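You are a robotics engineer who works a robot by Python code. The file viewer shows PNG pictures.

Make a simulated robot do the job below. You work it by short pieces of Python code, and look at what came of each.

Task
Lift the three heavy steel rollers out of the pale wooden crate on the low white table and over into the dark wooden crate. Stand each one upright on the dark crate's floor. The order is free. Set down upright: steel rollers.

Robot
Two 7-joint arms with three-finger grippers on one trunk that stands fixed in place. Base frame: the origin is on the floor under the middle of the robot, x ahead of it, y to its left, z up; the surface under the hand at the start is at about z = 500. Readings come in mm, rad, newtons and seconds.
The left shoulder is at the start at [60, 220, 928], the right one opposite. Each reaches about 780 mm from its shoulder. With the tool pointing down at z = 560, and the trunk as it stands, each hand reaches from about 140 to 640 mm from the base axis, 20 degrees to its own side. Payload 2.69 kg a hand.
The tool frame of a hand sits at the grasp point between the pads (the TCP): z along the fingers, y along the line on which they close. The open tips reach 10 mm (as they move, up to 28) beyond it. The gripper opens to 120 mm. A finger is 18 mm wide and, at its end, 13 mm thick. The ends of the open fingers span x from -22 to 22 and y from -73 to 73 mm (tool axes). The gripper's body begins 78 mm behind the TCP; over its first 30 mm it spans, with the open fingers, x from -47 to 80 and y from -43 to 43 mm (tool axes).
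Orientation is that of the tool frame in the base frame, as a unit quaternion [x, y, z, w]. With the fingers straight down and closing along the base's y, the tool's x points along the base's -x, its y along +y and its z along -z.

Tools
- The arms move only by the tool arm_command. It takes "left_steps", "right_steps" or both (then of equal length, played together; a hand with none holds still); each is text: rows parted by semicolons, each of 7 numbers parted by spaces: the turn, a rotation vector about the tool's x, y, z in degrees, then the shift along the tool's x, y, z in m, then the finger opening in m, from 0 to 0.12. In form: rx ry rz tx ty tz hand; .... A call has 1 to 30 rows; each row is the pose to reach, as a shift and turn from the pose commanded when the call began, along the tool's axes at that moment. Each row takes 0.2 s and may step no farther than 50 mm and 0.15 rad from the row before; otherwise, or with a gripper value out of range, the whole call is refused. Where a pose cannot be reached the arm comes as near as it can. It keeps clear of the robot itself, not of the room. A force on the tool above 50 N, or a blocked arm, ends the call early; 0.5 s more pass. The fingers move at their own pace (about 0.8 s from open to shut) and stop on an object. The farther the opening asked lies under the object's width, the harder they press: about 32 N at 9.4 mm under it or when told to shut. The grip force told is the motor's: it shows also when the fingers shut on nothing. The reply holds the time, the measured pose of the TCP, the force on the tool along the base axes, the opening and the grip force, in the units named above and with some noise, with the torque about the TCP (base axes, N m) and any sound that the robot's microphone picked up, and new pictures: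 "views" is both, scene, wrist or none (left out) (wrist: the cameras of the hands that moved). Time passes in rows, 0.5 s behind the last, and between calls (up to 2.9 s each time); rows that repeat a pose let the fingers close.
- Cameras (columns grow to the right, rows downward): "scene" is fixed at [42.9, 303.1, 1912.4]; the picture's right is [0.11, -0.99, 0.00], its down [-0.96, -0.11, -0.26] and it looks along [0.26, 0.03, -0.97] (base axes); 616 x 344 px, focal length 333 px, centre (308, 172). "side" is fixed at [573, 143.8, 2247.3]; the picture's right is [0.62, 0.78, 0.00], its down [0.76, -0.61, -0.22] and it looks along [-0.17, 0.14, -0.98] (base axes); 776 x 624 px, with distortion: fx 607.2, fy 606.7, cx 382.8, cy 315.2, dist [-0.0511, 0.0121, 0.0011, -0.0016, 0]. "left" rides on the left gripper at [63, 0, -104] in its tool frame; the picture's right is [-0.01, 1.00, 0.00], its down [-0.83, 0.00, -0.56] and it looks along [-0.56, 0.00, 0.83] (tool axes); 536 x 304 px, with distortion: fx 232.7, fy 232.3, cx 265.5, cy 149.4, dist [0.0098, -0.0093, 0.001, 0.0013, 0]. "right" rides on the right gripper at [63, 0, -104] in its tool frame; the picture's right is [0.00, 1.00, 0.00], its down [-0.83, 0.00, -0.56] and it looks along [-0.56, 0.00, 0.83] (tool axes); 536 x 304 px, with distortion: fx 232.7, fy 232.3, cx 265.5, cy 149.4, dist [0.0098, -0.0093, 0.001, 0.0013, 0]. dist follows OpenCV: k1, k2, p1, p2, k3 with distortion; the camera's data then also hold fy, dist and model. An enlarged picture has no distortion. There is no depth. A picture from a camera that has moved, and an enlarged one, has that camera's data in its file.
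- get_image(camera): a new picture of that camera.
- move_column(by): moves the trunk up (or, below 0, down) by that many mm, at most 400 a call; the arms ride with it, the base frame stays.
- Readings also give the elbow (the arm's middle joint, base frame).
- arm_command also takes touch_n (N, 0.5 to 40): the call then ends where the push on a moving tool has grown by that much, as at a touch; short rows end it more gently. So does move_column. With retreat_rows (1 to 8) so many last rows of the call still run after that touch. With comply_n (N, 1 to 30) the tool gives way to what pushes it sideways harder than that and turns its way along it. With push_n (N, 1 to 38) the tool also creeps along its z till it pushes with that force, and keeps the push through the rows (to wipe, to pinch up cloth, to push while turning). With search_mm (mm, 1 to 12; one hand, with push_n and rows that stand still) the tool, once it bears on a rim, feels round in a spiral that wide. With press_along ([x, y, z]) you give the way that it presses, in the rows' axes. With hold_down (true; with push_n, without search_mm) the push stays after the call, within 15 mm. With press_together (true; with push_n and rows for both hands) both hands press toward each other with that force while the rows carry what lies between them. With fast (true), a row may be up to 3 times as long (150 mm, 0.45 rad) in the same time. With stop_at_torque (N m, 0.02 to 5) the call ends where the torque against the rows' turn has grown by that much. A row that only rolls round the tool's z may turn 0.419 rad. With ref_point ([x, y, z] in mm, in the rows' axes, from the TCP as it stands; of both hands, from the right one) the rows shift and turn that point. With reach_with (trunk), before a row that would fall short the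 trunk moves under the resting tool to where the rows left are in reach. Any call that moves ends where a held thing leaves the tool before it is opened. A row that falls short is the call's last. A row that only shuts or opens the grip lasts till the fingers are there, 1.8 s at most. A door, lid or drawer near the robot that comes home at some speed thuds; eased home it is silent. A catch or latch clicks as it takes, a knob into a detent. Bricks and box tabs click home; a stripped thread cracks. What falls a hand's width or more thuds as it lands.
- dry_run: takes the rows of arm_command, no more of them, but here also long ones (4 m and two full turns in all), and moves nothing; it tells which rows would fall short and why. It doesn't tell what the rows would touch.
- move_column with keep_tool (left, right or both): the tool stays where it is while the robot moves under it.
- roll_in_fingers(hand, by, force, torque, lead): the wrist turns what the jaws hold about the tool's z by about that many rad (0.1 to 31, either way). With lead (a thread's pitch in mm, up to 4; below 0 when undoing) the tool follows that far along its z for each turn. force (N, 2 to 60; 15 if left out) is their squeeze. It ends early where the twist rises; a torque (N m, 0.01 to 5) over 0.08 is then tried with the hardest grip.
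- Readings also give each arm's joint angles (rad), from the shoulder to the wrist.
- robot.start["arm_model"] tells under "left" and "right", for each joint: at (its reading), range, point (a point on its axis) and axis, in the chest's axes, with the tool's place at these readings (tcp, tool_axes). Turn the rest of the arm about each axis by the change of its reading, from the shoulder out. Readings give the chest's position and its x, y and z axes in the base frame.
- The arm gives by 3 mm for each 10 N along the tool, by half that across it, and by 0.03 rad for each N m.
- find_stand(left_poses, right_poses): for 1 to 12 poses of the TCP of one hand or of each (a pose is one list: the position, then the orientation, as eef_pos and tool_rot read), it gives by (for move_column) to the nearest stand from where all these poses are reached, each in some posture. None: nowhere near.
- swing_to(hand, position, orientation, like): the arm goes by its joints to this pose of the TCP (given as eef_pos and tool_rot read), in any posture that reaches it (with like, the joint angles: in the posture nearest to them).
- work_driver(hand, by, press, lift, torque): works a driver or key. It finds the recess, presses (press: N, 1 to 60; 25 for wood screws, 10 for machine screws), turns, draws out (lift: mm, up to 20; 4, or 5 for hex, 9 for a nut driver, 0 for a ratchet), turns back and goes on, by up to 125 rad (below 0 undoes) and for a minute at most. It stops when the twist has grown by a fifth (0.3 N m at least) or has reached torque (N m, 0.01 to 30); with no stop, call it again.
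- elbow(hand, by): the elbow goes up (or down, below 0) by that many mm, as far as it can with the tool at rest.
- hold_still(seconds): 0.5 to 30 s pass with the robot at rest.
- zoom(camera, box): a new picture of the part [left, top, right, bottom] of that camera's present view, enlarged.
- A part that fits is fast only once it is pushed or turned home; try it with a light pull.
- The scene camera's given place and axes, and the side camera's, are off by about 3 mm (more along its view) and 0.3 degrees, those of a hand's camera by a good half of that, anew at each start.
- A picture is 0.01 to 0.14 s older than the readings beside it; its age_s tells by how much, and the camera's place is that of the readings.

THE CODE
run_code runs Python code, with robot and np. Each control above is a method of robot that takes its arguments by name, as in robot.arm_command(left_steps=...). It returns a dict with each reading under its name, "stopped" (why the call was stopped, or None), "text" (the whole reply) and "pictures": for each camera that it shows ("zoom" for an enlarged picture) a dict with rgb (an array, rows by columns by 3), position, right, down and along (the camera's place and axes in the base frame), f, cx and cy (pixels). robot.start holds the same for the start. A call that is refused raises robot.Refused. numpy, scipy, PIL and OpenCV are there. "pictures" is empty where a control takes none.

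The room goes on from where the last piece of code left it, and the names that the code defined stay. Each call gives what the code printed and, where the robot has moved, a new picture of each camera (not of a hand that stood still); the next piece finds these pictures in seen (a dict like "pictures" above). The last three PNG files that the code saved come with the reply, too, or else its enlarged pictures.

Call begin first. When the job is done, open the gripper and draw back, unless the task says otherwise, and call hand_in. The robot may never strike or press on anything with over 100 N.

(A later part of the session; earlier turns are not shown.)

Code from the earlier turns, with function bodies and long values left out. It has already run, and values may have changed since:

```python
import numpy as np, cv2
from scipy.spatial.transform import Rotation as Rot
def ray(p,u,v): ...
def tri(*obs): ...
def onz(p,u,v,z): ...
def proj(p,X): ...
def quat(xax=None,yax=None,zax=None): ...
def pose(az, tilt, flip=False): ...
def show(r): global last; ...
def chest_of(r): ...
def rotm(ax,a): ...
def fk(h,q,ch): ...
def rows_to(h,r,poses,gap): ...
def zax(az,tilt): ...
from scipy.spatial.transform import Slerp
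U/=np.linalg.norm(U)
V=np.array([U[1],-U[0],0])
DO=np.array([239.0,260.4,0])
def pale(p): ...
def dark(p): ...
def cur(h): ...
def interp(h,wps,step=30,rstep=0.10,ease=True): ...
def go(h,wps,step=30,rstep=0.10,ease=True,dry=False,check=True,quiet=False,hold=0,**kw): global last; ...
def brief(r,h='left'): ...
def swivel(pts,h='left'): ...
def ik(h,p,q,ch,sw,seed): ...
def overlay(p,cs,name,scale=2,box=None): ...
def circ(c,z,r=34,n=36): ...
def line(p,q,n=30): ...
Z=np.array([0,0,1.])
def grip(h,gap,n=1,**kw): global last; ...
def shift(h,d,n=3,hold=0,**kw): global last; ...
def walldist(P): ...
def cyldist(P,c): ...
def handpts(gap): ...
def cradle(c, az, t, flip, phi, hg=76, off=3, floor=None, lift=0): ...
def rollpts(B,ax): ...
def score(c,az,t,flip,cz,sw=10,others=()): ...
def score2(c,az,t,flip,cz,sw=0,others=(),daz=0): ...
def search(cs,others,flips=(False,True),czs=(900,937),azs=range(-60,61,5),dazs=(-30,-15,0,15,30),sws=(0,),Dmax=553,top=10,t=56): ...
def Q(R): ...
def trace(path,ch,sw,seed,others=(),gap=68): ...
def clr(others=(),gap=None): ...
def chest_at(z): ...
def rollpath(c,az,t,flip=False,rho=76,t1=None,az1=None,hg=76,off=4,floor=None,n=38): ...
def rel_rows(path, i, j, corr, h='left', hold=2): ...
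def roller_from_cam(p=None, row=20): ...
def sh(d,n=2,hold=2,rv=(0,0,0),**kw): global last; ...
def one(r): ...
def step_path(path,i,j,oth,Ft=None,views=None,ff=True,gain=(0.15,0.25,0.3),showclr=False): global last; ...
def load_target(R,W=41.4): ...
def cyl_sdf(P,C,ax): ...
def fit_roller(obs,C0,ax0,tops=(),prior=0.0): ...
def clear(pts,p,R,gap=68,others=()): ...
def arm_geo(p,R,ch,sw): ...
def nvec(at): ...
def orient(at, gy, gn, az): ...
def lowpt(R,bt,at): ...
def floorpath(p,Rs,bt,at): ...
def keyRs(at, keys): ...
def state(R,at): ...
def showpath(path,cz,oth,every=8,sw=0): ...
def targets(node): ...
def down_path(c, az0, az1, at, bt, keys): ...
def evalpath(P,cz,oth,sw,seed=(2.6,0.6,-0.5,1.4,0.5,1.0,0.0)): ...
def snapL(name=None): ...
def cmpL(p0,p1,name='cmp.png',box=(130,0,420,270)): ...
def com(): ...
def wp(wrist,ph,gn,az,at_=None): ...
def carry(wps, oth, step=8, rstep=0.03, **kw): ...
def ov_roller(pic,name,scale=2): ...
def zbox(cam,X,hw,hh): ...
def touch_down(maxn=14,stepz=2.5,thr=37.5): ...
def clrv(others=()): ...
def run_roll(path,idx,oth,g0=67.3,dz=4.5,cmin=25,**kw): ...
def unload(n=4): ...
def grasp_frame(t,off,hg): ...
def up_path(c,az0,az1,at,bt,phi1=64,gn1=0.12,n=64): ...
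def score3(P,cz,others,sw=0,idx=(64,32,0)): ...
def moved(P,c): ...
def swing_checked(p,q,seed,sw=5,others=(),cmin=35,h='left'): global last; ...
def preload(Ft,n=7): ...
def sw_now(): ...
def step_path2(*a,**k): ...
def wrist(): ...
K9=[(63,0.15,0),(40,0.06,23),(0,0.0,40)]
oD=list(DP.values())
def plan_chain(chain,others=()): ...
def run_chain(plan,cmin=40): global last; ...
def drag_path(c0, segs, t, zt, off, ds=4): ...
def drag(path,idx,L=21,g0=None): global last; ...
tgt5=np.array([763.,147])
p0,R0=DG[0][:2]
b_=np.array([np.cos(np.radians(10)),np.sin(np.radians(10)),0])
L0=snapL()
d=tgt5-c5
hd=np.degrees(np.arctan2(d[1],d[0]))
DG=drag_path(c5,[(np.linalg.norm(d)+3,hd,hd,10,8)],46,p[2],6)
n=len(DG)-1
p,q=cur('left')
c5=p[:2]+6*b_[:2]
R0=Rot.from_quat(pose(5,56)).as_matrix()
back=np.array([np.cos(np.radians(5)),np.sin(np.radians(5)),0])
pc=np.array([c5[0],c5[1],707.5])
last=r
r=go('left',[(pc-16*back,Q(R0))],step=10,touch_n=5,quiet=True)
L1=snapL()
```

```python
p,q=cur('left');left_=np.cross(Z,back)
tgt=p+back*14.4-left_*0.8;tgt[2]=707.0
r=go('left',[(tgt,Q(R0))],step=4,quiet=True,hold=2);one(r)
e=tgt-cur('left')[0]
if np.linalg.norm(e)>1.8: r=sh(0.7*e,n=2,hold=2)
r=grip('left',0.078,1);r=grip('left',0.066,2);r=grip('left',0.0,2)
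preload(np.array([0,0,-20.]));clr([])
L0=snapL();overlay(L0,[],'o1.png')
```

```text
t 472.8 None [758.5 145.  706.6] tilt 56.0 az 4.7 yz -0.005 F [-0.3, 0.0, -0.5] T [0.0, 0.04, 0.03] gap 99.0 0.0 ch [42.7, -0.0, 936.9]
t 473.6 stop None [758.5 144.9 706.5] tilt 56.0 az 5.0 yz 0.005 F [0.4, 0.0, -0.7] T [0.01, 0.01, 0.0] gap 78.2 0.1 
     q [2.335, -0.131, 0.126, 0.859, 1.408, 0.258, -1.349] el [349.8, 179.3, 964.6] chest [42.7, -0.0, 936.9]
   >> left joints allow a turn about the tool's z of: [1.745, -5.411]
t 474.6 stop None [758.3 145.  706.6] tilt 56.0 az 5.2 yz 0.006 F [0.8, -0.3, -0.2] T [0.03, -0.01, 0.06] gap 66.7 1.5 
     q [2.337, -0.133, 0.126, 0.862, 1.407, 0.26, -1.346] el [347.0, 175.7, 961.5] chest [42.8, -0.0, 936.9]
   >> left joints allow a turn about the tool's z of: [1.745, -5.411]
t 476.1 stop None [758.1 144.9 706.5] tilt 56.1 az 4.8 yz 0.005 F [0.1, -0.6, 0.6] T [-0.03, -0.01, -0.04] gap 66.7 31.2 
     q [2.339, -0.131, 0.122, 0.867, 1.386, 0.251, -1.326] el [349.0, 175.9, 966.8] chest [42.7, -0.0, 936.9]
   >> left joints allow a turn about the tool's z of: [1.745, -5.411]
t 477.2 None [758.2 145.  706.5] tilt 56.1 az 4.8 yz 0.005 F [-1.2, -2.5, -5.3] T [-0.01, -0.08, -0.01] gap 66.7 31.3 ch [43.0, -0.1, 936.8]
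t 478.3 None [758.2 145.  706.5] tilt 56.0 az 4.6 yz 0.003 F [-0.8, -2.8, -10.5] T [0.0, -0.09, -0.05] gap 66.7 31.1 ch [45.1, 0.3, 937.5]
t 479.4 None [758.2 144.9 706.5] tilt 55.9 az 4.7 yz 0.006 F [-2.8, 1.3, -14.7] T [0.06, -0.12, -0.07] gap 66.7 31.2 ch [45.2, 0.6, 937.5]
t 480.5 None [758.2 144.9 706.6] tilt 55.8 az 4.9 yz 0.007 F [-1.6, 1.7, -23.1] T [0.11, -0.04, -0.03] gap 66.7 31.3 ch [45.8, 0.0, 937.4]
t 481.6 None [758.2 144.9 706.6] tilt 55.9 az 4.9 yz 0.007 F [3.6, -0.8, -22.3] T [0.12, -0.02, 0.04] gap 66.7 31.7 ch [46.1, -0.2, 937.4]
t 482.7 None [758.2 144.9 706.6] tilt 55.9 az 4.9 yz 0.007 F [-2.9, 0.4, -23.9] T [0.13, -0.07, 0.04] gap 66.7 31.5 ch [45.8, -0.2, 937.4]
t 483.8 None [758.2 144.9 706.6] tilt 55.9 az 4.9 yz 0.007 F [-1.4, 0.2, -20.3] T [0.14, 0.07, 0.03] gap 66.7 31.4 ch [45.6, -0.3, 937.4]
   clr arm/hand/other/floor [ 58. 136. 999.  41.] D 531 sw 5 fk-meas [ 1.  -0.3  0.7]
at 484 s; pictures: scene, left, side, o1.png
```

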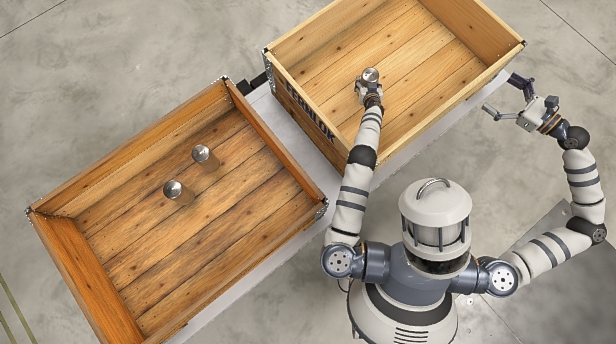

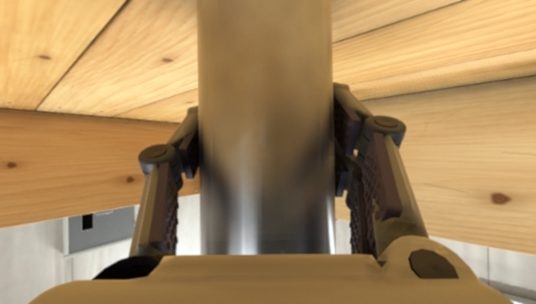

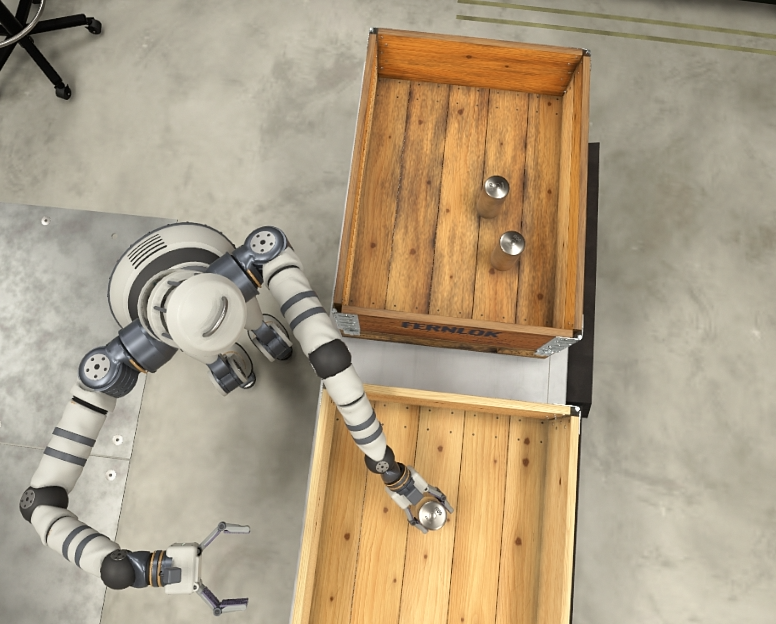

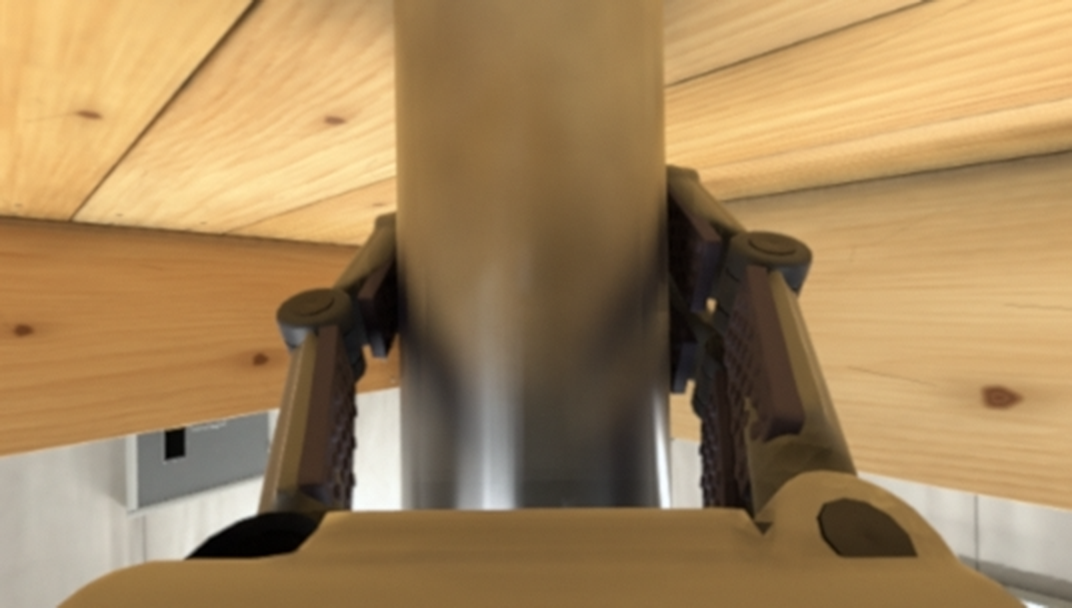

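```python
p,q=cur('left');R=Rot.from_quat(q).as_matrix()
B=p+back*0.0;B[2]=631.0
at=R.T@Z;at[1]=0;at/=np.linalg.norm(at);bt=R.T@(B-p);bt[1]=0;print(at,bt+74*at)
P5=floorpath(p,keyRs(at,[(0,0,4.9,0),(31.5,0.066,16,32),(63,0.22,27,32)]),bt,at);showpath(P5,937,[],every=16,sw=5)
print(robot.dry_run(left_steps=rel_rows(P5[::4],0,16,[0,0,0]))['text'])
Ft=targets(P5[0])
r=sh(0.3*(np.array(last['left_contact_force'])-Ft)*[0.5,1,0],n=2,hold=3)
for idx in ([0,3,6,9,12],[12,16,20,24,28,32],[32,36,40,44]):
    k=run_roll(P5,idx,[],g0=66.7,dz=4,cmin=20)
    if k!=idx[-1]: break
ov_roller(snapL(),'o1.png')
```

```text
[-0.828  0.    -0.561] [1.323 0.    0.897]
0 [758. 145. 707.] wrist [576. 129. 830.] yz 0.00 lean 0 D 532 clr [ 56. 136. 999.  42.] rollerwall 229
16 [762. 167. 712.] wrist [583. 134. 837.] yz -0.27 lean 16 D 536 clr [ 58. 136. 999.  36.] rollerwall 200
32 [753. 188. 712.] wrist [574. 136. 829.] yz -0.52 lean 32 D 528 clr [ 54. 125. 999.  27.] rollerwall 163
48 [738. 204. 706.] wrist [560. 134. 815.] yz -0.73 lean 48 D 518 clr [ 46. 110. 999.  16.] rollerwall 131
64 [719. 212. 694.] wrist [542. 121. 789.] yz -0.87 lean 64 D 509 clr [ 35. 101. 999.   5.] rollerwall 108
every row is in reach
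t 484.9 None [758.1 145.  706.7] tilt 56.0 az 4.6 yz 0.007 F [3.6, -5.4, -20.6] T [0.18, 0.04, 0.04] gap 66.7 31.2 ch [46.4, 0.7, 936.2]
3 None p [760.5 150.1 707. ] dev [ 0.7  1.2 -1.2] rdev [-0.4  0.1  0.5] yz -0.04 F [-0.8, -5.0, -20.9] Ft [  0.  -6. -21.] T [0.22, 0.1, 0.09] gap 66.7
6 None p [762.9 156.2 709.1] dev [ 1.9  3.2 -0.4] rdev [-0.1 -0.1  0.3] yz -0.10 F [-0.1, -4.0, -22.2] Ft [  0.  -6. -21.] T [0.16, 0.08, 0.01] gap 66.7
9 None p [762.2 160.2 709.4] dev [ 0.4  3.  -1.2] rdev [0.2 0.1 0.2] yz -0.15 F [0.9, -4.9, -19.8] Ft [  1.  -5. -21.] T [0.05, -0.02, 0.05] gap 66.7
12 None p [763.3 164.4 712.4] dev [1.2 3.  0.8] rdev [ 0.  -0.2  0.2] yz -0.20 F [0.5, -3.1, -21.0] Ft [  1.  -4. -21.] T [0.15, 0.03, 0.03] gap 66.7
   clr arm/hand/other/floor [ 57. 139. 999.  39.] D 536 sw 9 fk-meas [ 0.7  0.7 -0.6]
16 None p [762.9 169.7 713.1] dev [1.  2.6 0.6] rdev [-0.4 -0.2  0.6] yz -0.26 F [-0.5, -0.3, -20.5] Ft [  1.  -3. -21.] T [0.25, 0.03, -0.01] gap 66.7
20 None p [760.2 176.1 712.1] dev [-0.6  3.4 -0.9] rdev [ 0.3 -0.2  0.5] yz -0.33 F [2.4, -0.9, -18.4] Ft [  0.  -1. -22.] T [0.1, -0.07, -0.01] gap 66.7
24 None p [761.  180.4 713. ] dev [ 2.1  2.4 -0.1] rdev [-0.3  0.3  0.4] yz -0.39 F [-1.3, 0.9, -22.0] Ft [ -0.   0. -22.] T [0.05, 0.09, -0.03] gap 66.7
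28 None p [758.2 187.  712.1] dev [ 1.8  3.9 -0.7] rdev [-0.1 -0.2  0.4] yz -0.46 F [-1.3, 2.7, -21.8] Ft [ -1.   1. -22.] T [0.18, 0.06, -0.05] gap 66.7
32 None p [753.6 190.6 712.4] dev [0.4 2.8 0.3] rdev [0.2 0.1 0.5] yz -0.52 F [0.6, 2.2, -31.0] Ft [ -1.   2. -22.] T [0.16, -0.16, 0.01] gap 66.7
   clr arm/hand/other/floor [ 56. 123. 999.  28.] D 526 sw 4 fk-meas [ 0.2 -1.5  0.5]
36 None p [750.7 195.8 711.6] dev [0.6 3.3 0.5] rdev [0.1 0.3 0.2] yz -0.58 F [-0.7, 1.0, -25.8] Ft [ -2.   3. -23.] T [-0.09, -0.06, 0.0] gap 66.7
40 None p [746.4 199.6 710.1] dev [-0.1  2.8  0.5] rdev [0.1 0.  0.1] yz -0.63 F [-2.5, 4.4, -25.1] Ft [ -3.   4. -24.] T [0.01, -0.06, -0.04] gap 66.7
44 None p [742.6 204.  706.5] dev [ 0.1  3.4 -1.2] rdev [ 0.   0.1 -0. ] yz -0.68 F [-2.0, 4.1, -26.6] Ft [ -3.   3. -25.] T [-0.06, -0.11, -0.02] gap 66.7
   clr arm/hand/other/floor [ 50. 110. 999.  18.] D 520 sw 5 fk-meas [ 0.8 -0.9  1.9]
at 500 s; pictures: scene, left, side, o1.png
```

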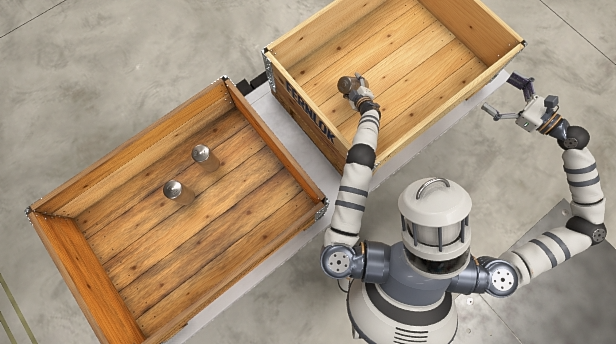

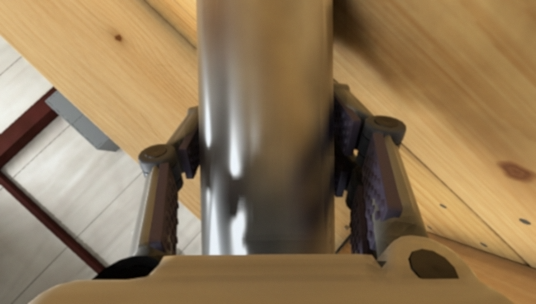

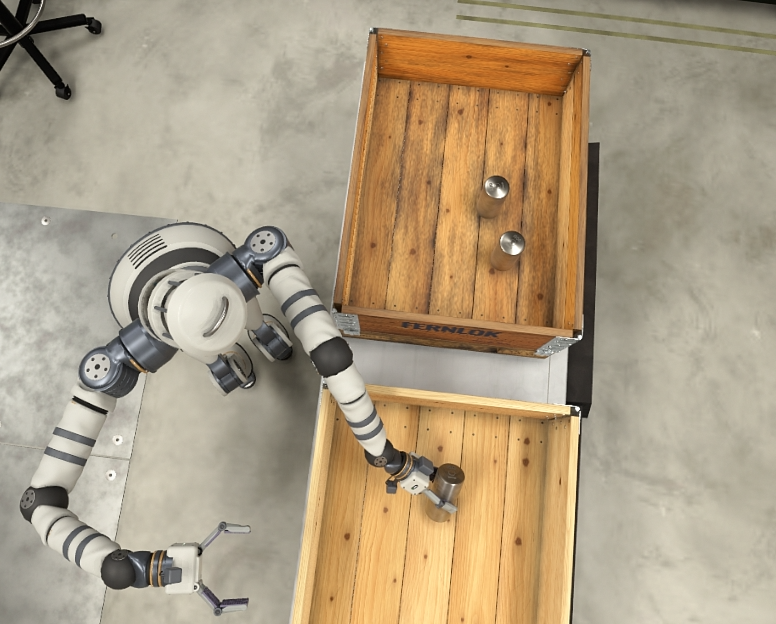

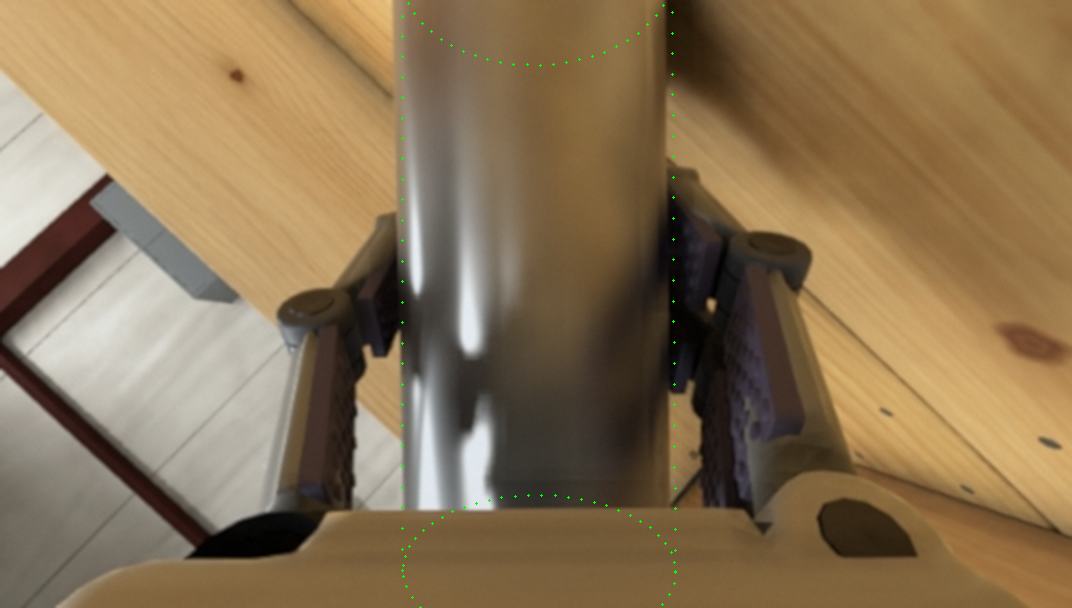

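```python
idx=[44,48,52,55,58,61,64]
k=run_roll(P5,idx,[],g0=66.7,dz=4,cmin=18)
if k==64:
    w_=wrist()
    r=carry([wp(w_+[0,0,3],66,0.19,27)],[],step=2,rstep=0.01)
    r=robot.hold_still(seconds=2);last=r;one(r);print(com())
cmpL(L0,snapL())
```

```text
48 None p [739.5 206.8 704.3] dev [ 1.4  3.  -1.3] rdev [ 0.   0.5 -0.1] yz -0.73 F [-2.5, 2.9, -26.8] Ft [ -3.   3. -27.] T [-0.15, -0.1, -0.05] gap 66.7
52 None p [733.7 209.7 701.9] dev [ 0.1  3.1 -1.3] rdev [ 0.1  0.8 -0.2] yz -0.77 F [-1.0, 0.9, -30.3] Ft [ -3.   3. -28.] T [-0.25, -0.2, -0.07] gap 66.7
55 None p [731.  211.2 699.9] dev [ 0.9  2.9 -1.3] rdev [ 0.1  0.5 -0.3] yz -0.80 F [-1.9, -0.7, -31.7] Ft [ -2.   2. -29.] T [-0.27, -0.15, -0.05] gap 66.7
58 None p [726.9 211.3 697.8] dev [ 0.4  1.6 -1.2] rdev [ 0.2  0.5 -0.2] yz -0.83 F [-1.6, 2.1, -31.5] Ft [ -2.   2. -31.] T [-0.16, -0.28, -0.01] gap 66.7
61 None p [723.1 212.8 694.6] dev [ 0.2  2.1 -2. ] rdev [-0.2  0.5 -0.1] yz -0.85 F [-2.1, 0.8, -31.6] Ft [ -2.   2. -32.] T [-0.25, -0.25, -0.04] gap 66.7
64 None p [720.8 214.  692. ] dev [ 1.5  2.5 -2.1] rdev [-0.   0.5 -0.2] yz -0.87 F [-0.1, -0.6, -32.2] Ft [ -2.   1. -33.] T [-0.22, -0.29, -0.04] gap 66.7
   clr arm/hand/other/floor [ 34. 100. 999.   3.] D 509 sw 7 fk-meas [ 0.3 -0.1  1.1]
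rows 10 least wall gap 100, other rollers 999
t 509.8 None [723.8 215.5 704.3] tilt 67.4 az 27.3 yz -0.892 F [-1.1, -0.1, -39.8] T [0.09, -0.03, -0.01] gap 66.7 31.9 ch [46.0, -0.2, 935.8]
   q [2.356, -0.14, 0.148, 1.084, 1.065, 0.752, 0.552] el [345.4, 174.6, 970.1] com [ 1.7  0.  -1.7]
   clr arm/hand/other/floor [ 36. 102. 999.  16.] D 509 sw 7 fk-meas [ 0.2 -0.6 -1. ]
t 511.8 None [725.5 216.7 704.1] tilt 66.8 az 27.1 yz -0.889 F [-0.5, 0.7, -41.0] T [0.09, 0.0, -0.03] gap 66.7 31.4 ch [46.4, -0.1, 935.8]
[ 2.   0.  -0.9]
at 512 s; pictures: scene, left, side, cmp.png
```

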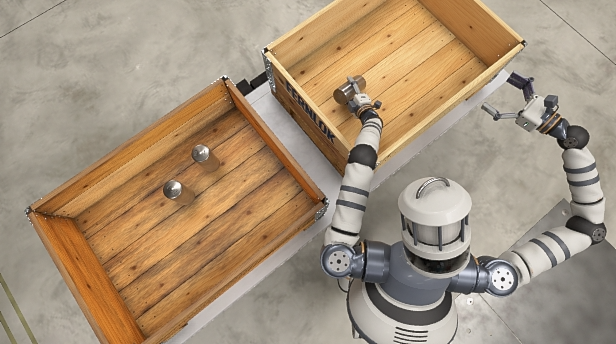

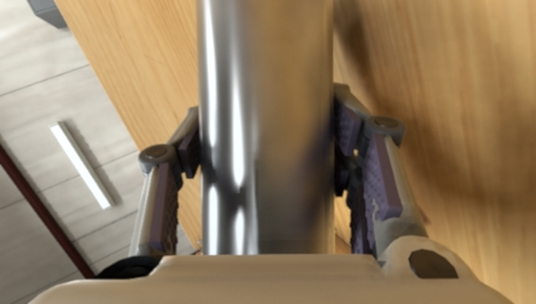

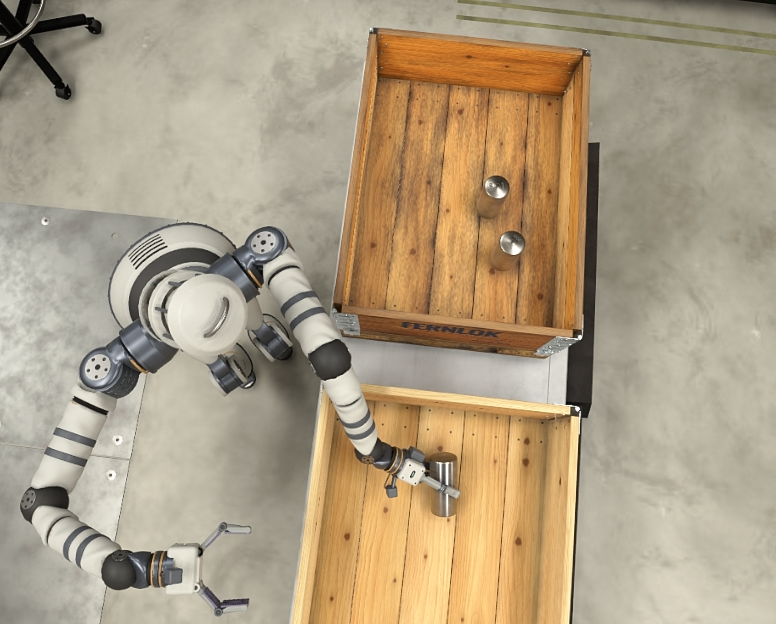

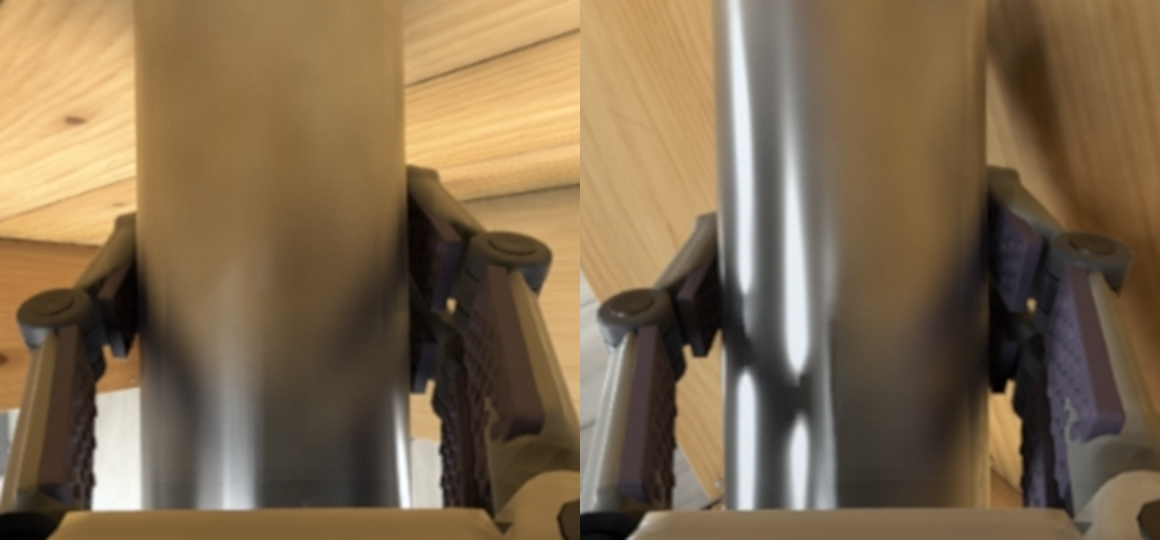

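```python
ct=np.array([1.5,0,-0.5]);bt=ct-74*at
r=carry([wp([542,124,805],76,0.08,27),wp([538,127,830],86,-0.02,27)],[],step=6,rstep=0.02)
r=carry([wp([525,135,880],87,-0.03,27)],[],step=8,rstep=0.03)
r=robot.move_column(by=52,touch_n=12);last=r;one(r);print(r['left_joint angles'],com());clr([])
for (u,w,a0,a1) in ((300,520,110,92),(310,520,105,88),(280,500,112,95)):
    c=DO+u*U-w*V;P=down_path(c,a0,a1,at,bt,K9);print(c);showpath(P,985,oD,every=32,sw=-25)
cmpL(L0,snapL())
```

```text
rows 24 least wall gap 100, other rollers 999
t 517.3 None [732.5 227.3 823.1] tilt 88.8 az 27.0 yz -0.997 F [-0.4, -0.5, -40.8] T [0.1, -0.03, 0.05] gap 66.4 30.5 ch [46.5, -0.1, 935.4]
   q [2.503, -0.171, 0.089, 1.225, 0.817, 1.007, 0.972] el [336.4, 164.6, 1009.2] com [ 1.8  0.  -1.8]
   clr arm/hand/other/floor [ 53.  98. 999. 138.] D 491 sw 1 fk-meas [-0.6 -0.6 -0.5]
rows 10 least wall gap 90, other rollers 999
t 520.2 None [720.4 233.4 880.7] tilt 90.0 az 27.0 yz -0.998 F [-1.3, -0.6, -40.8] T [0.26, -0.21, 0.0] gap 65.9 28.3 ch [45.9, -0.2, 935.5]
   q [2.677, -0.15, 0.112, 1.368, 0.813, 1.0, 0.974] el [317.0, 171.7, 1057.8] com [ 3.3  0.  -7.5]
   clr arm/hand/other/floor [ 72.  91. 999. 195.] D 470 sw 1 fk-meas [-1.3 -0.8  0.1]
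t 524.3 None [719.4 234.5 933. ] tilt 89.9 az 26.9 yz -0.998 F [-0.1, 0.0, -40.6] T [0.19, -0.12, -0.03] gap 65.9 28.3 ch [35.0, 1.9, 988.7]
[2.513, 0.0, 0.318, 1.293, 0.689, 1.086, 0.808] [ 2.8  0.  -4.8]
   clr arm/hand/other/floor [105. 115. 999. 248.] D 481 sw 16 fk-meas [ 1.   0.  -1.4]
[ 84.257 840.447   0.   ]
0 [ 14. 806. 695.] wrist [ 84. 614. 778.] yz -0.88 lean 63 D 442 clr [ 85. 111.  80.   5.] rollerwall 131
32 [ 41. 838. 713.] wrist [ 77. 653. 827.] yz -0.51 lean 31 D 459 clr [108. 142.  82.  28.] rollerwall 182
63 [ 84. 842. 707.] wrist [ 91. 659. 831.] yz 0.00 lean 0 D 464 clr [120. 163.  56.  42.] rollerwall 221
[ 91.338 847.508   0.   ]
0 [ 18. 819. 695.] wrist [ 71. 621. 778.] yz -0.88 lean 63 D 448 clr [ 81. 116.  79.   5.] rollerwall 143
32 [ 48. 848. 713.] wrist [ 69. 661. 827.] yz -0.51 lean 31 D 466 clr [107. 149.  80.  28.] rollerwall 177
63 [ 91. 849. 707.] wrist [ 85. 666. 831.] yz 0.00 lean 0 D 471 clr [120. 166.  52.  42.] rollerwall 221
[ 84.217 812.163   0.   ]
0 [ 15. 775. 695.] wrist [ 92. 585. 778.] yz -0.88 lean 63 D 418 clr [75. 93. 92.  5.] rollerwall 110
32 [ 42. 808. 713.] wrist [ 85. 625. 827.] yz -0.51 lean 31 D 432 clr [ 97. 124.  94.  28.] rollerwall 166
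63 [ 84. 813. 707.] wrist [100. 632. 831.] yz 0.00 lean 0 D 439 clr [111. 148.  56.  42.] rollerwall 231
at 524 s; pictures: scene, right, left, side, cmp.png
```

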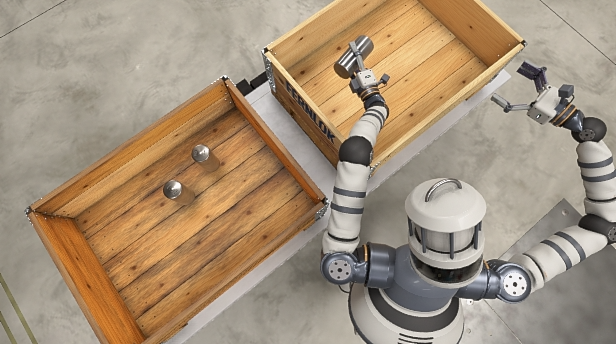

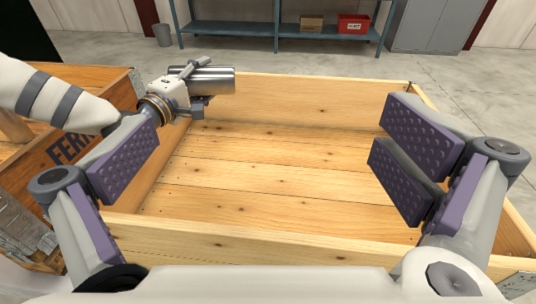

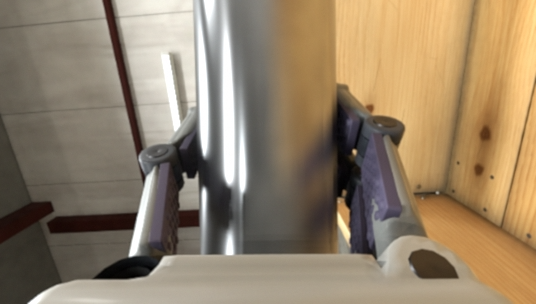

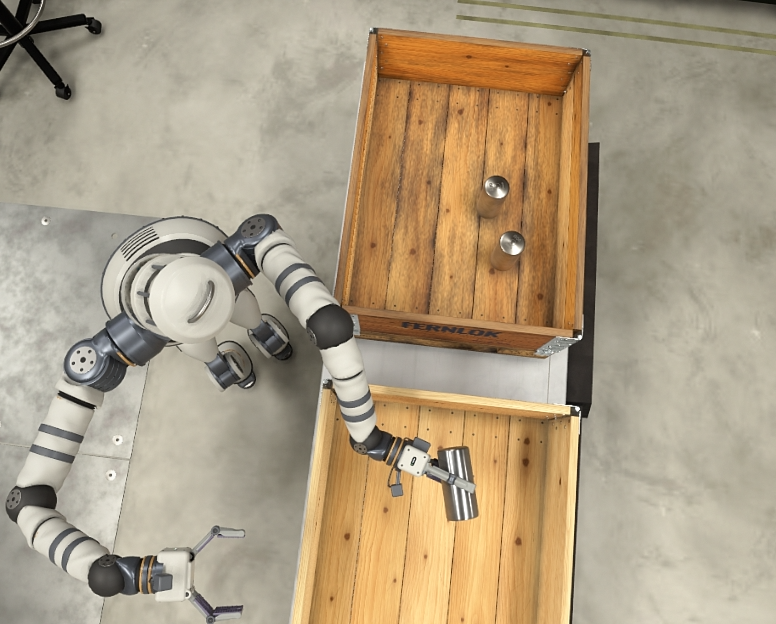

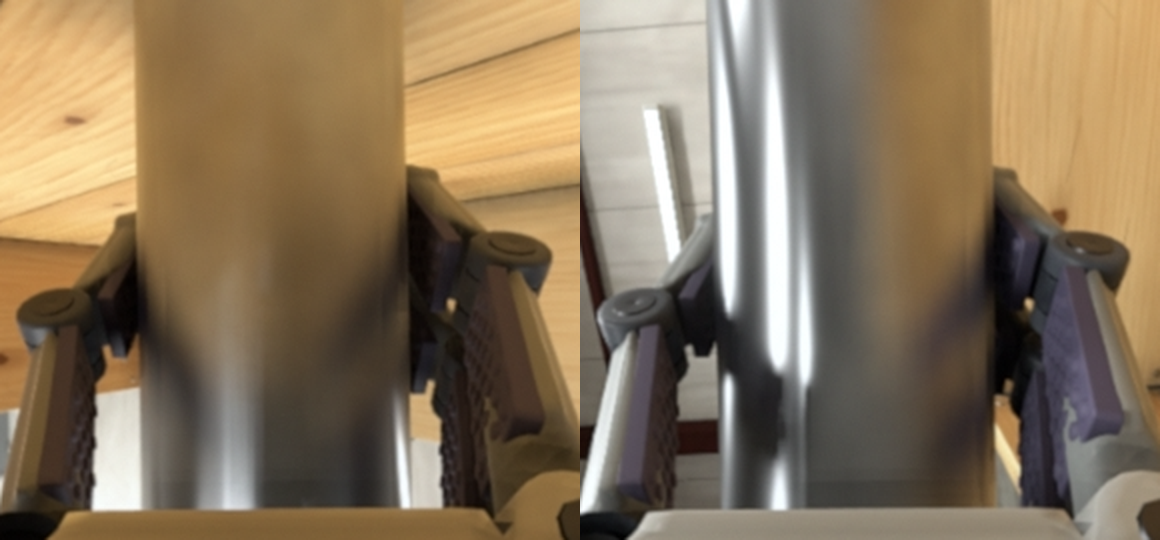

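```python
La=snapL()
r=robot.hold_still(seconds=3);last=r;one(r);print(com())
L1=snapL();cmpL(La,L1)
ov_roller(L1,'o1.png')
A1=robot.zoom(camera='side',box=zbox('side',cur('left')[0],65,52))['pictures']['zoom'];ov_roller(A1,'o2.png',1)
```

```text
t 527.3 None [719.4 234.4 933. ] tilt 89.7 az 27.0 yz -0.998 F [0.6, -0.4, -40.0] T [0.26, -0.11, 0.0] gap 65.9 28.7 ch [35.0, 2.0, 988.7]
[ 4.6  0.  -5.4]
at 527 s; pictures: scene, side, cmp.png, o1.png, o2.png
```

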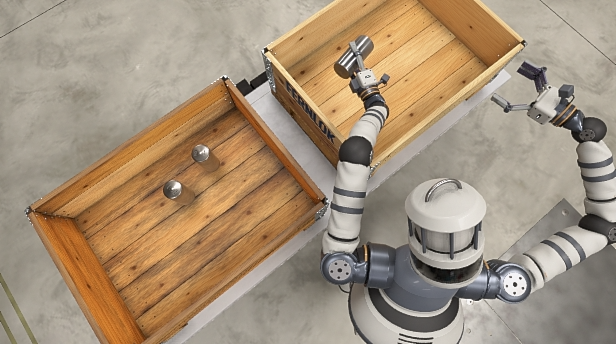

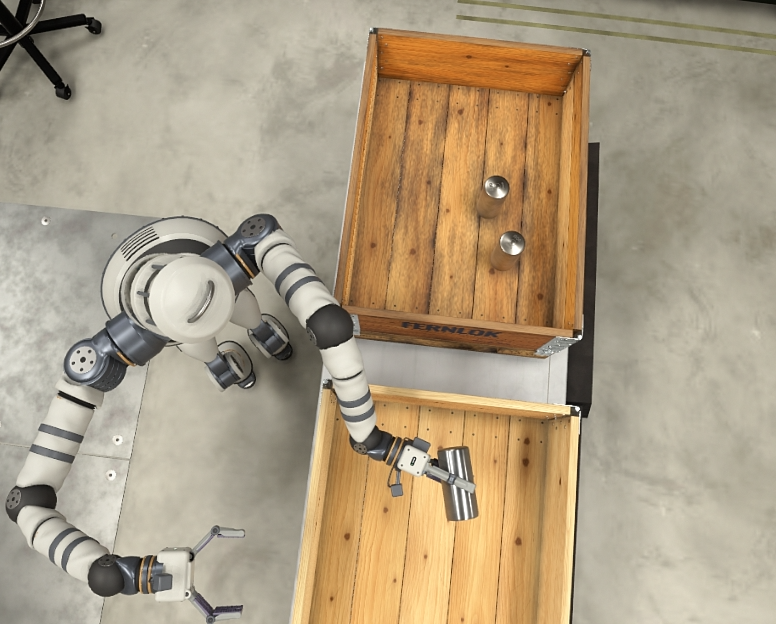

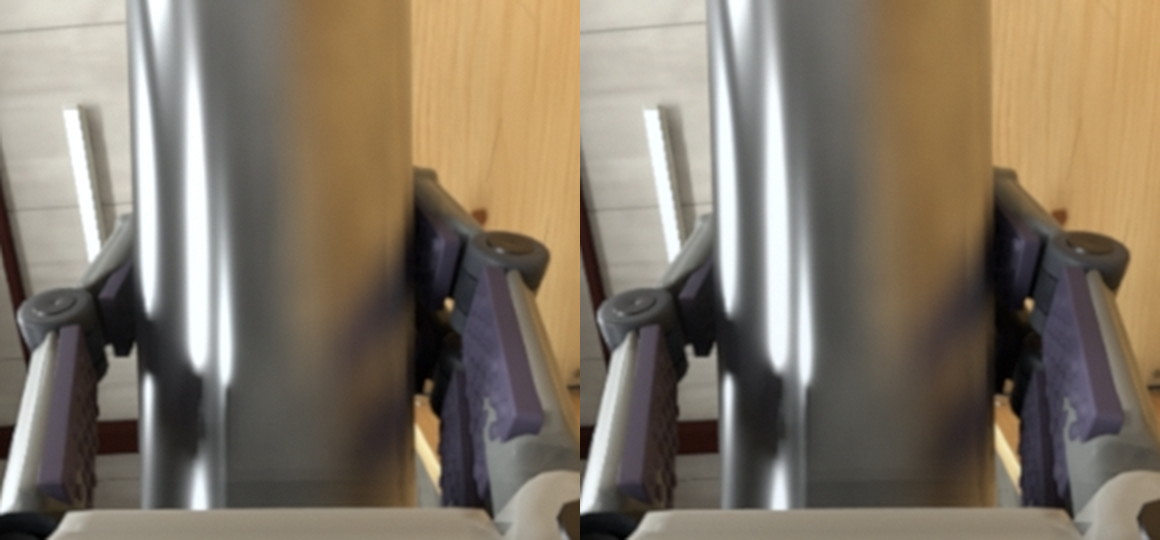

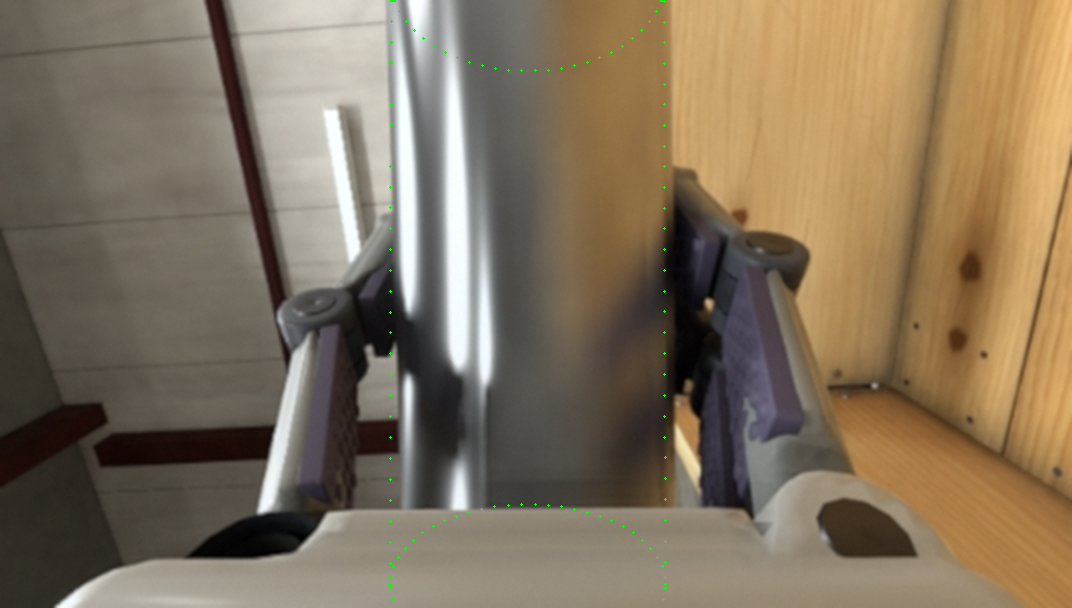

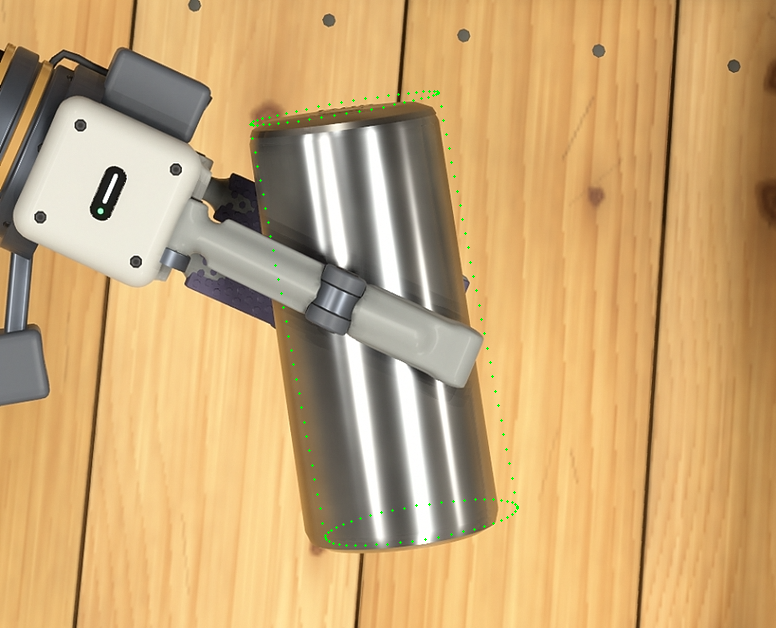

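```python
at=np.array([-np.sin(np.radians(58.4)),0,-np.cos(np.radians(58.4))]);ct=np.array([3.5,0,-4.0]);bt=ct-74*at
c5d=DO+305*U-520*V
PD=down_path(c5d,108,90,at,bt,K9);w0=PD[0][0]-220.4*PD[0][1][:,2];print(w0);showpath(PD,985,oD,every=63,sw=-25)
def interp(h,wps,step=30,rstep=0.10,ease=True):
    ps=[cur(h)]+[(np.array(p,float),np.array(q,float)) for p,q in wps];L=[0]
    for (p0,q0),(p1,q1) in zip(ps[:-1],ps[1:]):
        L.append(L[-1]+max(np.linalg.norm(p1-p0)/step,(Rot.from_quat(q0).inv()*Rot.from_quat(q1)).magnitude()/rstep,1e-3))
    T=L[-1]
    if ease:
        n=int(np.ceil(T))+4;w=np.minimum(np.minimum(np.arange(1,n+1),np.arange(n,0,-1))/5,1.0);s=np.cumsum(w)/w.sum()*T
    else:
        n=int(np.ceil(T));s=np.arange(1,n+1)/n*T
    s=np.clip(s,0,T);sl=Slerp(L,Rot.from_quat([q for p,q in ps]));PP=np.array([p for p,q in ps])
    return [(np.array([np.interp(x,L,PP[:,i]) for i in range(3)]),sl(x).as_quat()) for x in s]
c_ref=np.array([4,0,-5.])
for W_p in (wp([475,310,932],85,0,33),wp([375,450,932],85,0,52),wp([260,550,930],85,0,74),wp([150,605,915],85,0,95)):
    r=carry([W_p],oD,step=10,rstep=0.025)
    if r['stopped'] or np.linalg.norm(com()-c_ref)>6 or clrv(oD)[:3].min()<35: print('halt');break
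cmpL(La,snapL())
```

```text
[ 75.51  621.137 774.306]
0 [ 12. 816. 694.] wrist [ 76. 621. 774.] yz -0.88 lean 63 D 450 clr [ 83. 114.  81.   5.] rollerwall 137
63 [ 88. 849. 707.] wrist [ 88. 661. 822.] yz 0.00 lean 0 D 469 clr [117. 167.  54.  43.] rollerwall 221
rows 25 least wall gap 37, other rollers 330
t 532.8 None [659.5 429.3 919.6] tilt 87.5 az 32.9 yz -0.997 F [0.0, -0.2, -40.0] T [0.27, -0.09, 0.01] gap 65.9 28.0 ch [33.0, 2.3, 990.3]
   q [2.672, 0.38, 0.105, 1.585, 0.38, 1.047, 0.988] el [281.4, 326.7, 1125.0] com [ 4.5  0.  -5.5]
   clr arm/hand/other/floor [ 60.  36. 351. 235.] D 434 sw 18 fk-meas [-1.8  0.7  2. ]
rows 29 least wall gap 34, other rollers 141
t 539.1 None [509.9 625.7 921.8] tilt 86.8 az 52.3 yz -0.996 F [-0.5, -0.1, -40.6] T [0.25, 0.01, 0.04] gap 65.9 28.3 ch [33.7, 2.0, 988.5]
   q [2.951, 0.667, -0.276, 1.773, 0.302, 1.101, 1.042] el [204.5, 407.2, 1143.7] com [ 4.   0.  -4.7]
   clr arm/hand/other/floor [ 68.  47. 146. 237.] D 398 sw 19 fk-meas [-0.1 -1.7  0.9]
rows 28 least wall gap 47, other rollers 86
t 545.9 None [318.  758.3 929. ] tilt 87.5 az 74.0 yz -0.997 F [-0.1, -1.3, -40.8] T [0.24, 0.11, -0.02] gap 65.9 28.3 ch [31.7, 3.1, 991.2]
   q [2.683, 0.391, -0.993, 1.834, 0.361, 0.897, 1.868] el [263.2, 351.3, 1133.8] com [ 4.2  0.  -4.9]
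   clr arm/hand/other/floor [163. 147.  96. 244.] D 386 sw -32 fk-meas [-1.1 -0.1 -0. ]
rows 24 least wall gap 117, other rollers 76
t 551.2 None [131.4 824.5 904.4] tilt 87.7 az 95.3 yz -0.997 F [0.0, 0.9, -41.4] T [0.22, 0.2, 0.0] gap 65.9 28.6 ch [32.4, 3.7, 990.4]
   q [2.681, 0.67, -1.18, 1.765, 0.471, 0.869, 1.876] el [223.9, 421.8, 1099.5] com [ 4.3  0.  -5.7]
   clr arm/hand/other/floor [150. 193.  82. 220.] D 400 sw -36 fk-meas [-1.1 -0.1  1. ]
at 551 s; pictures: scene, left, side, cmp.png
```

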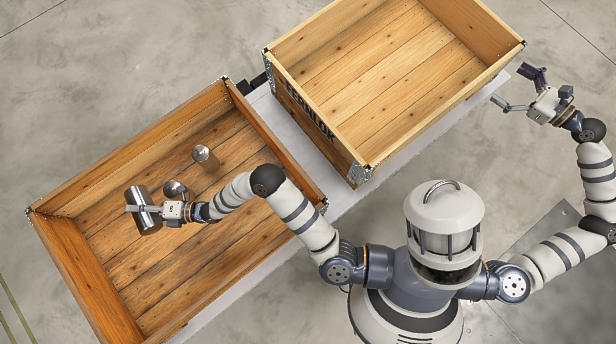

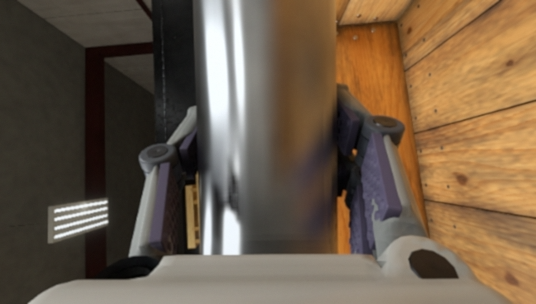

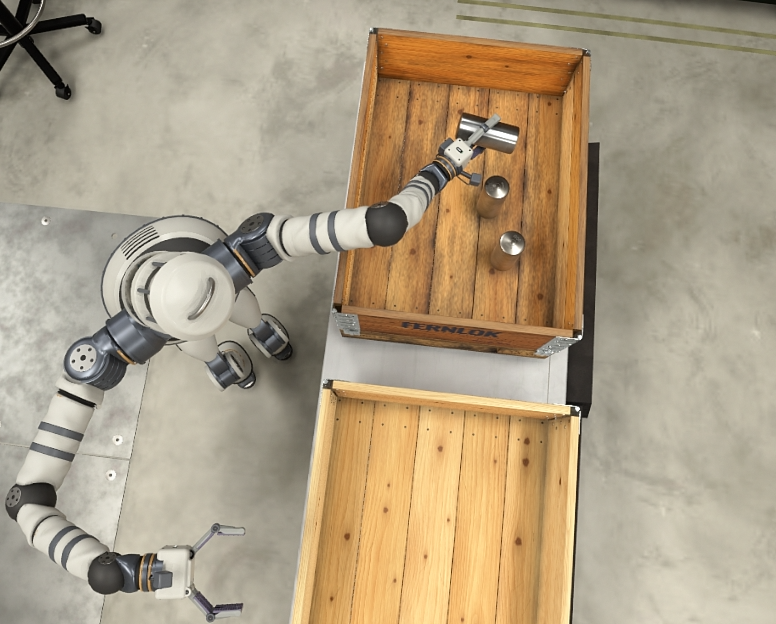

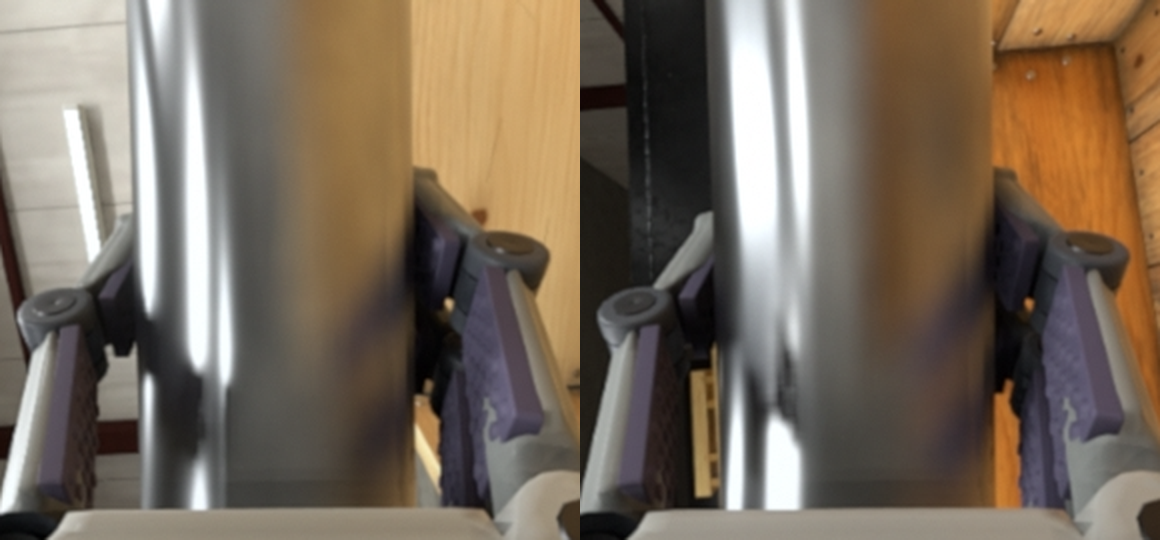

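```python
K5=[(62.5,0.12,0),(40,0.05,23),(0,0.0,40)]
PD=down_path(c5d,108,90,at,bt,K5);w0=PD[0][0]-220.4*PD[0][1][:,2]
r=carry([wp([w0[0]+5,w0[1],825],83,0.0,107)],oD,step=8,rstep=0.025)
r=robot.elbow(hand='left',by=35);last=r;one(r);clr(oD)
r=carry([(PD[0][0]+10*Z,Q(PD[0][1]))],oD,step=6,rstep=0.022)
assert not r['stopped'] and np.linalg.norm(com()-c_ref)<6
touch_down(stepz=2.0);clr(oD);print('plan',PD[0][0])
cmpL(La,snapL())
```

```text
rows 23 least wall gap 123, other rollers 64
t 557.1 None [ 19.9 830.  811.6] tilt 86.3 az 106.5 yz -0.993 F [0.2, -0.1, -40.5] T [0.12, 0.19, 0.01] gap 65.9 28.6 ch [32.1, 2.7, 991.0]
   q [2.487, 0.977, -1.033, 1.628, 0.599, 0.949, 1.831] el [183.6, 476.5, 1037.0] com [ 3.7  0.  -4.2]
   clr arm/hand/other/floor [ 91. 125.  77. 127.] D 426 sw -38 fk-meas [-0.1 -1.4 -0.7]
t 558.4 None [ 17.9 828.9 810.8] tilt 86.3 az 106.5 yz -0.993 F [0.4, -0.4, -41.2] T [0.14, 0.22, 0.01] gap 65.9 28.5 ch [32.0, 2.6, 991.0]
   clr arm/hand/other/floor [ 90. 122.  79. 126.] D 426 sw -37 fk-meas [ 1.  -0.1  0.5]
rows 22 least wall gap 114, other rollers 77
t 564.0 None [ 12.2 819.5 705.2] tilt 70.1 az 108.3 yz -0.882 F [0.8, -0.2, -40.1] T [0.16, 0.18, 0.01] gap 65.9 28.1 ch [32.0, 2.5, 991.0]
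   q [2.36, 1.101, -0.834, 1.503, 0.546, 0.731, 1.557] el [162.3, 489.3, 1003.1] com [ 3.2  0.  -5.1]
   clr arm/hand/other/floor [ 89. 116.  80.  17.] D 448 sw -33 fk-meas [ 0.7 -0.9 -0.3]
t 564.9 None [ 11.8 819.2 703.1] tilt 70.1 az 108.3 yz -0.882 F [0.3, 0.1, -40.3] T [0.15, 0.22, -0.02] gap 65.9 28.4 ch [32.0, 2.5, 991.0]
t 565.8 None [ 13.4 818.8 700.3] tilt 70.1 az 108.4 yz -0.882 F [0.3, -0.4, -40.5] T [0.14, 0.22, 0.01] gap 65.9 28.0 ch [32.0, 2.6, 991.0]
t 566.7 None [ 12.5 817.3 699.4] tilt 70.1 az 108.3 yz -0.882 F [-0.6, 0.3, -41.4] T [0.14, 0.21, 0.0] gap 65.9 28.1 ch [32.0, 2.5, 991.0]
t 567.9 None [ 13.  817.5 696.7] tilt 70.1 az 108.4 yz -0.882 F [-0.5, -0.1, -40.9] T [0.19, 0.26, -0.02] gap 65.9 28.2 ch [32.0, 2.6, 991.0]
t 568.7 None [ 13.4 818.  694.6] tilt 70.1 az 108.4 yz -0.882 F [-0.6, 0.0, -41.0] T [0.13, 0.21, 0.0] gap 65.9 27.9 ch [32.0, 2.6, 991.0]
t 569.6 None [ 12.8 817.9 693.8] tilt 70.2 az 108.3 yz -0.883 F [-1.6, -0.2, -38.8] T [0.28, 0.19, 0.0] gap 65.9 28.7 ch [31.9, 2.4, 991.0]
t 570.6 None [ 12.9 818.1 693.4] tilt 70.7 az 108.1 yz -0.888 F [-0.2, -0.6, -34.0] T [0.28, -0.05, -0.08] gap 65.9 28.0 ch [31.4, 3.3, 991.1]
   clr arm/hand/other/floor [ 88. 115.  80.   5.] D 453 sw -31 fk-meas [-0.7  1.   0.6]
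plan [ 13.099 815.73  695.   ]
at 571 s; pictures: scene, left, side, cmp.png
```

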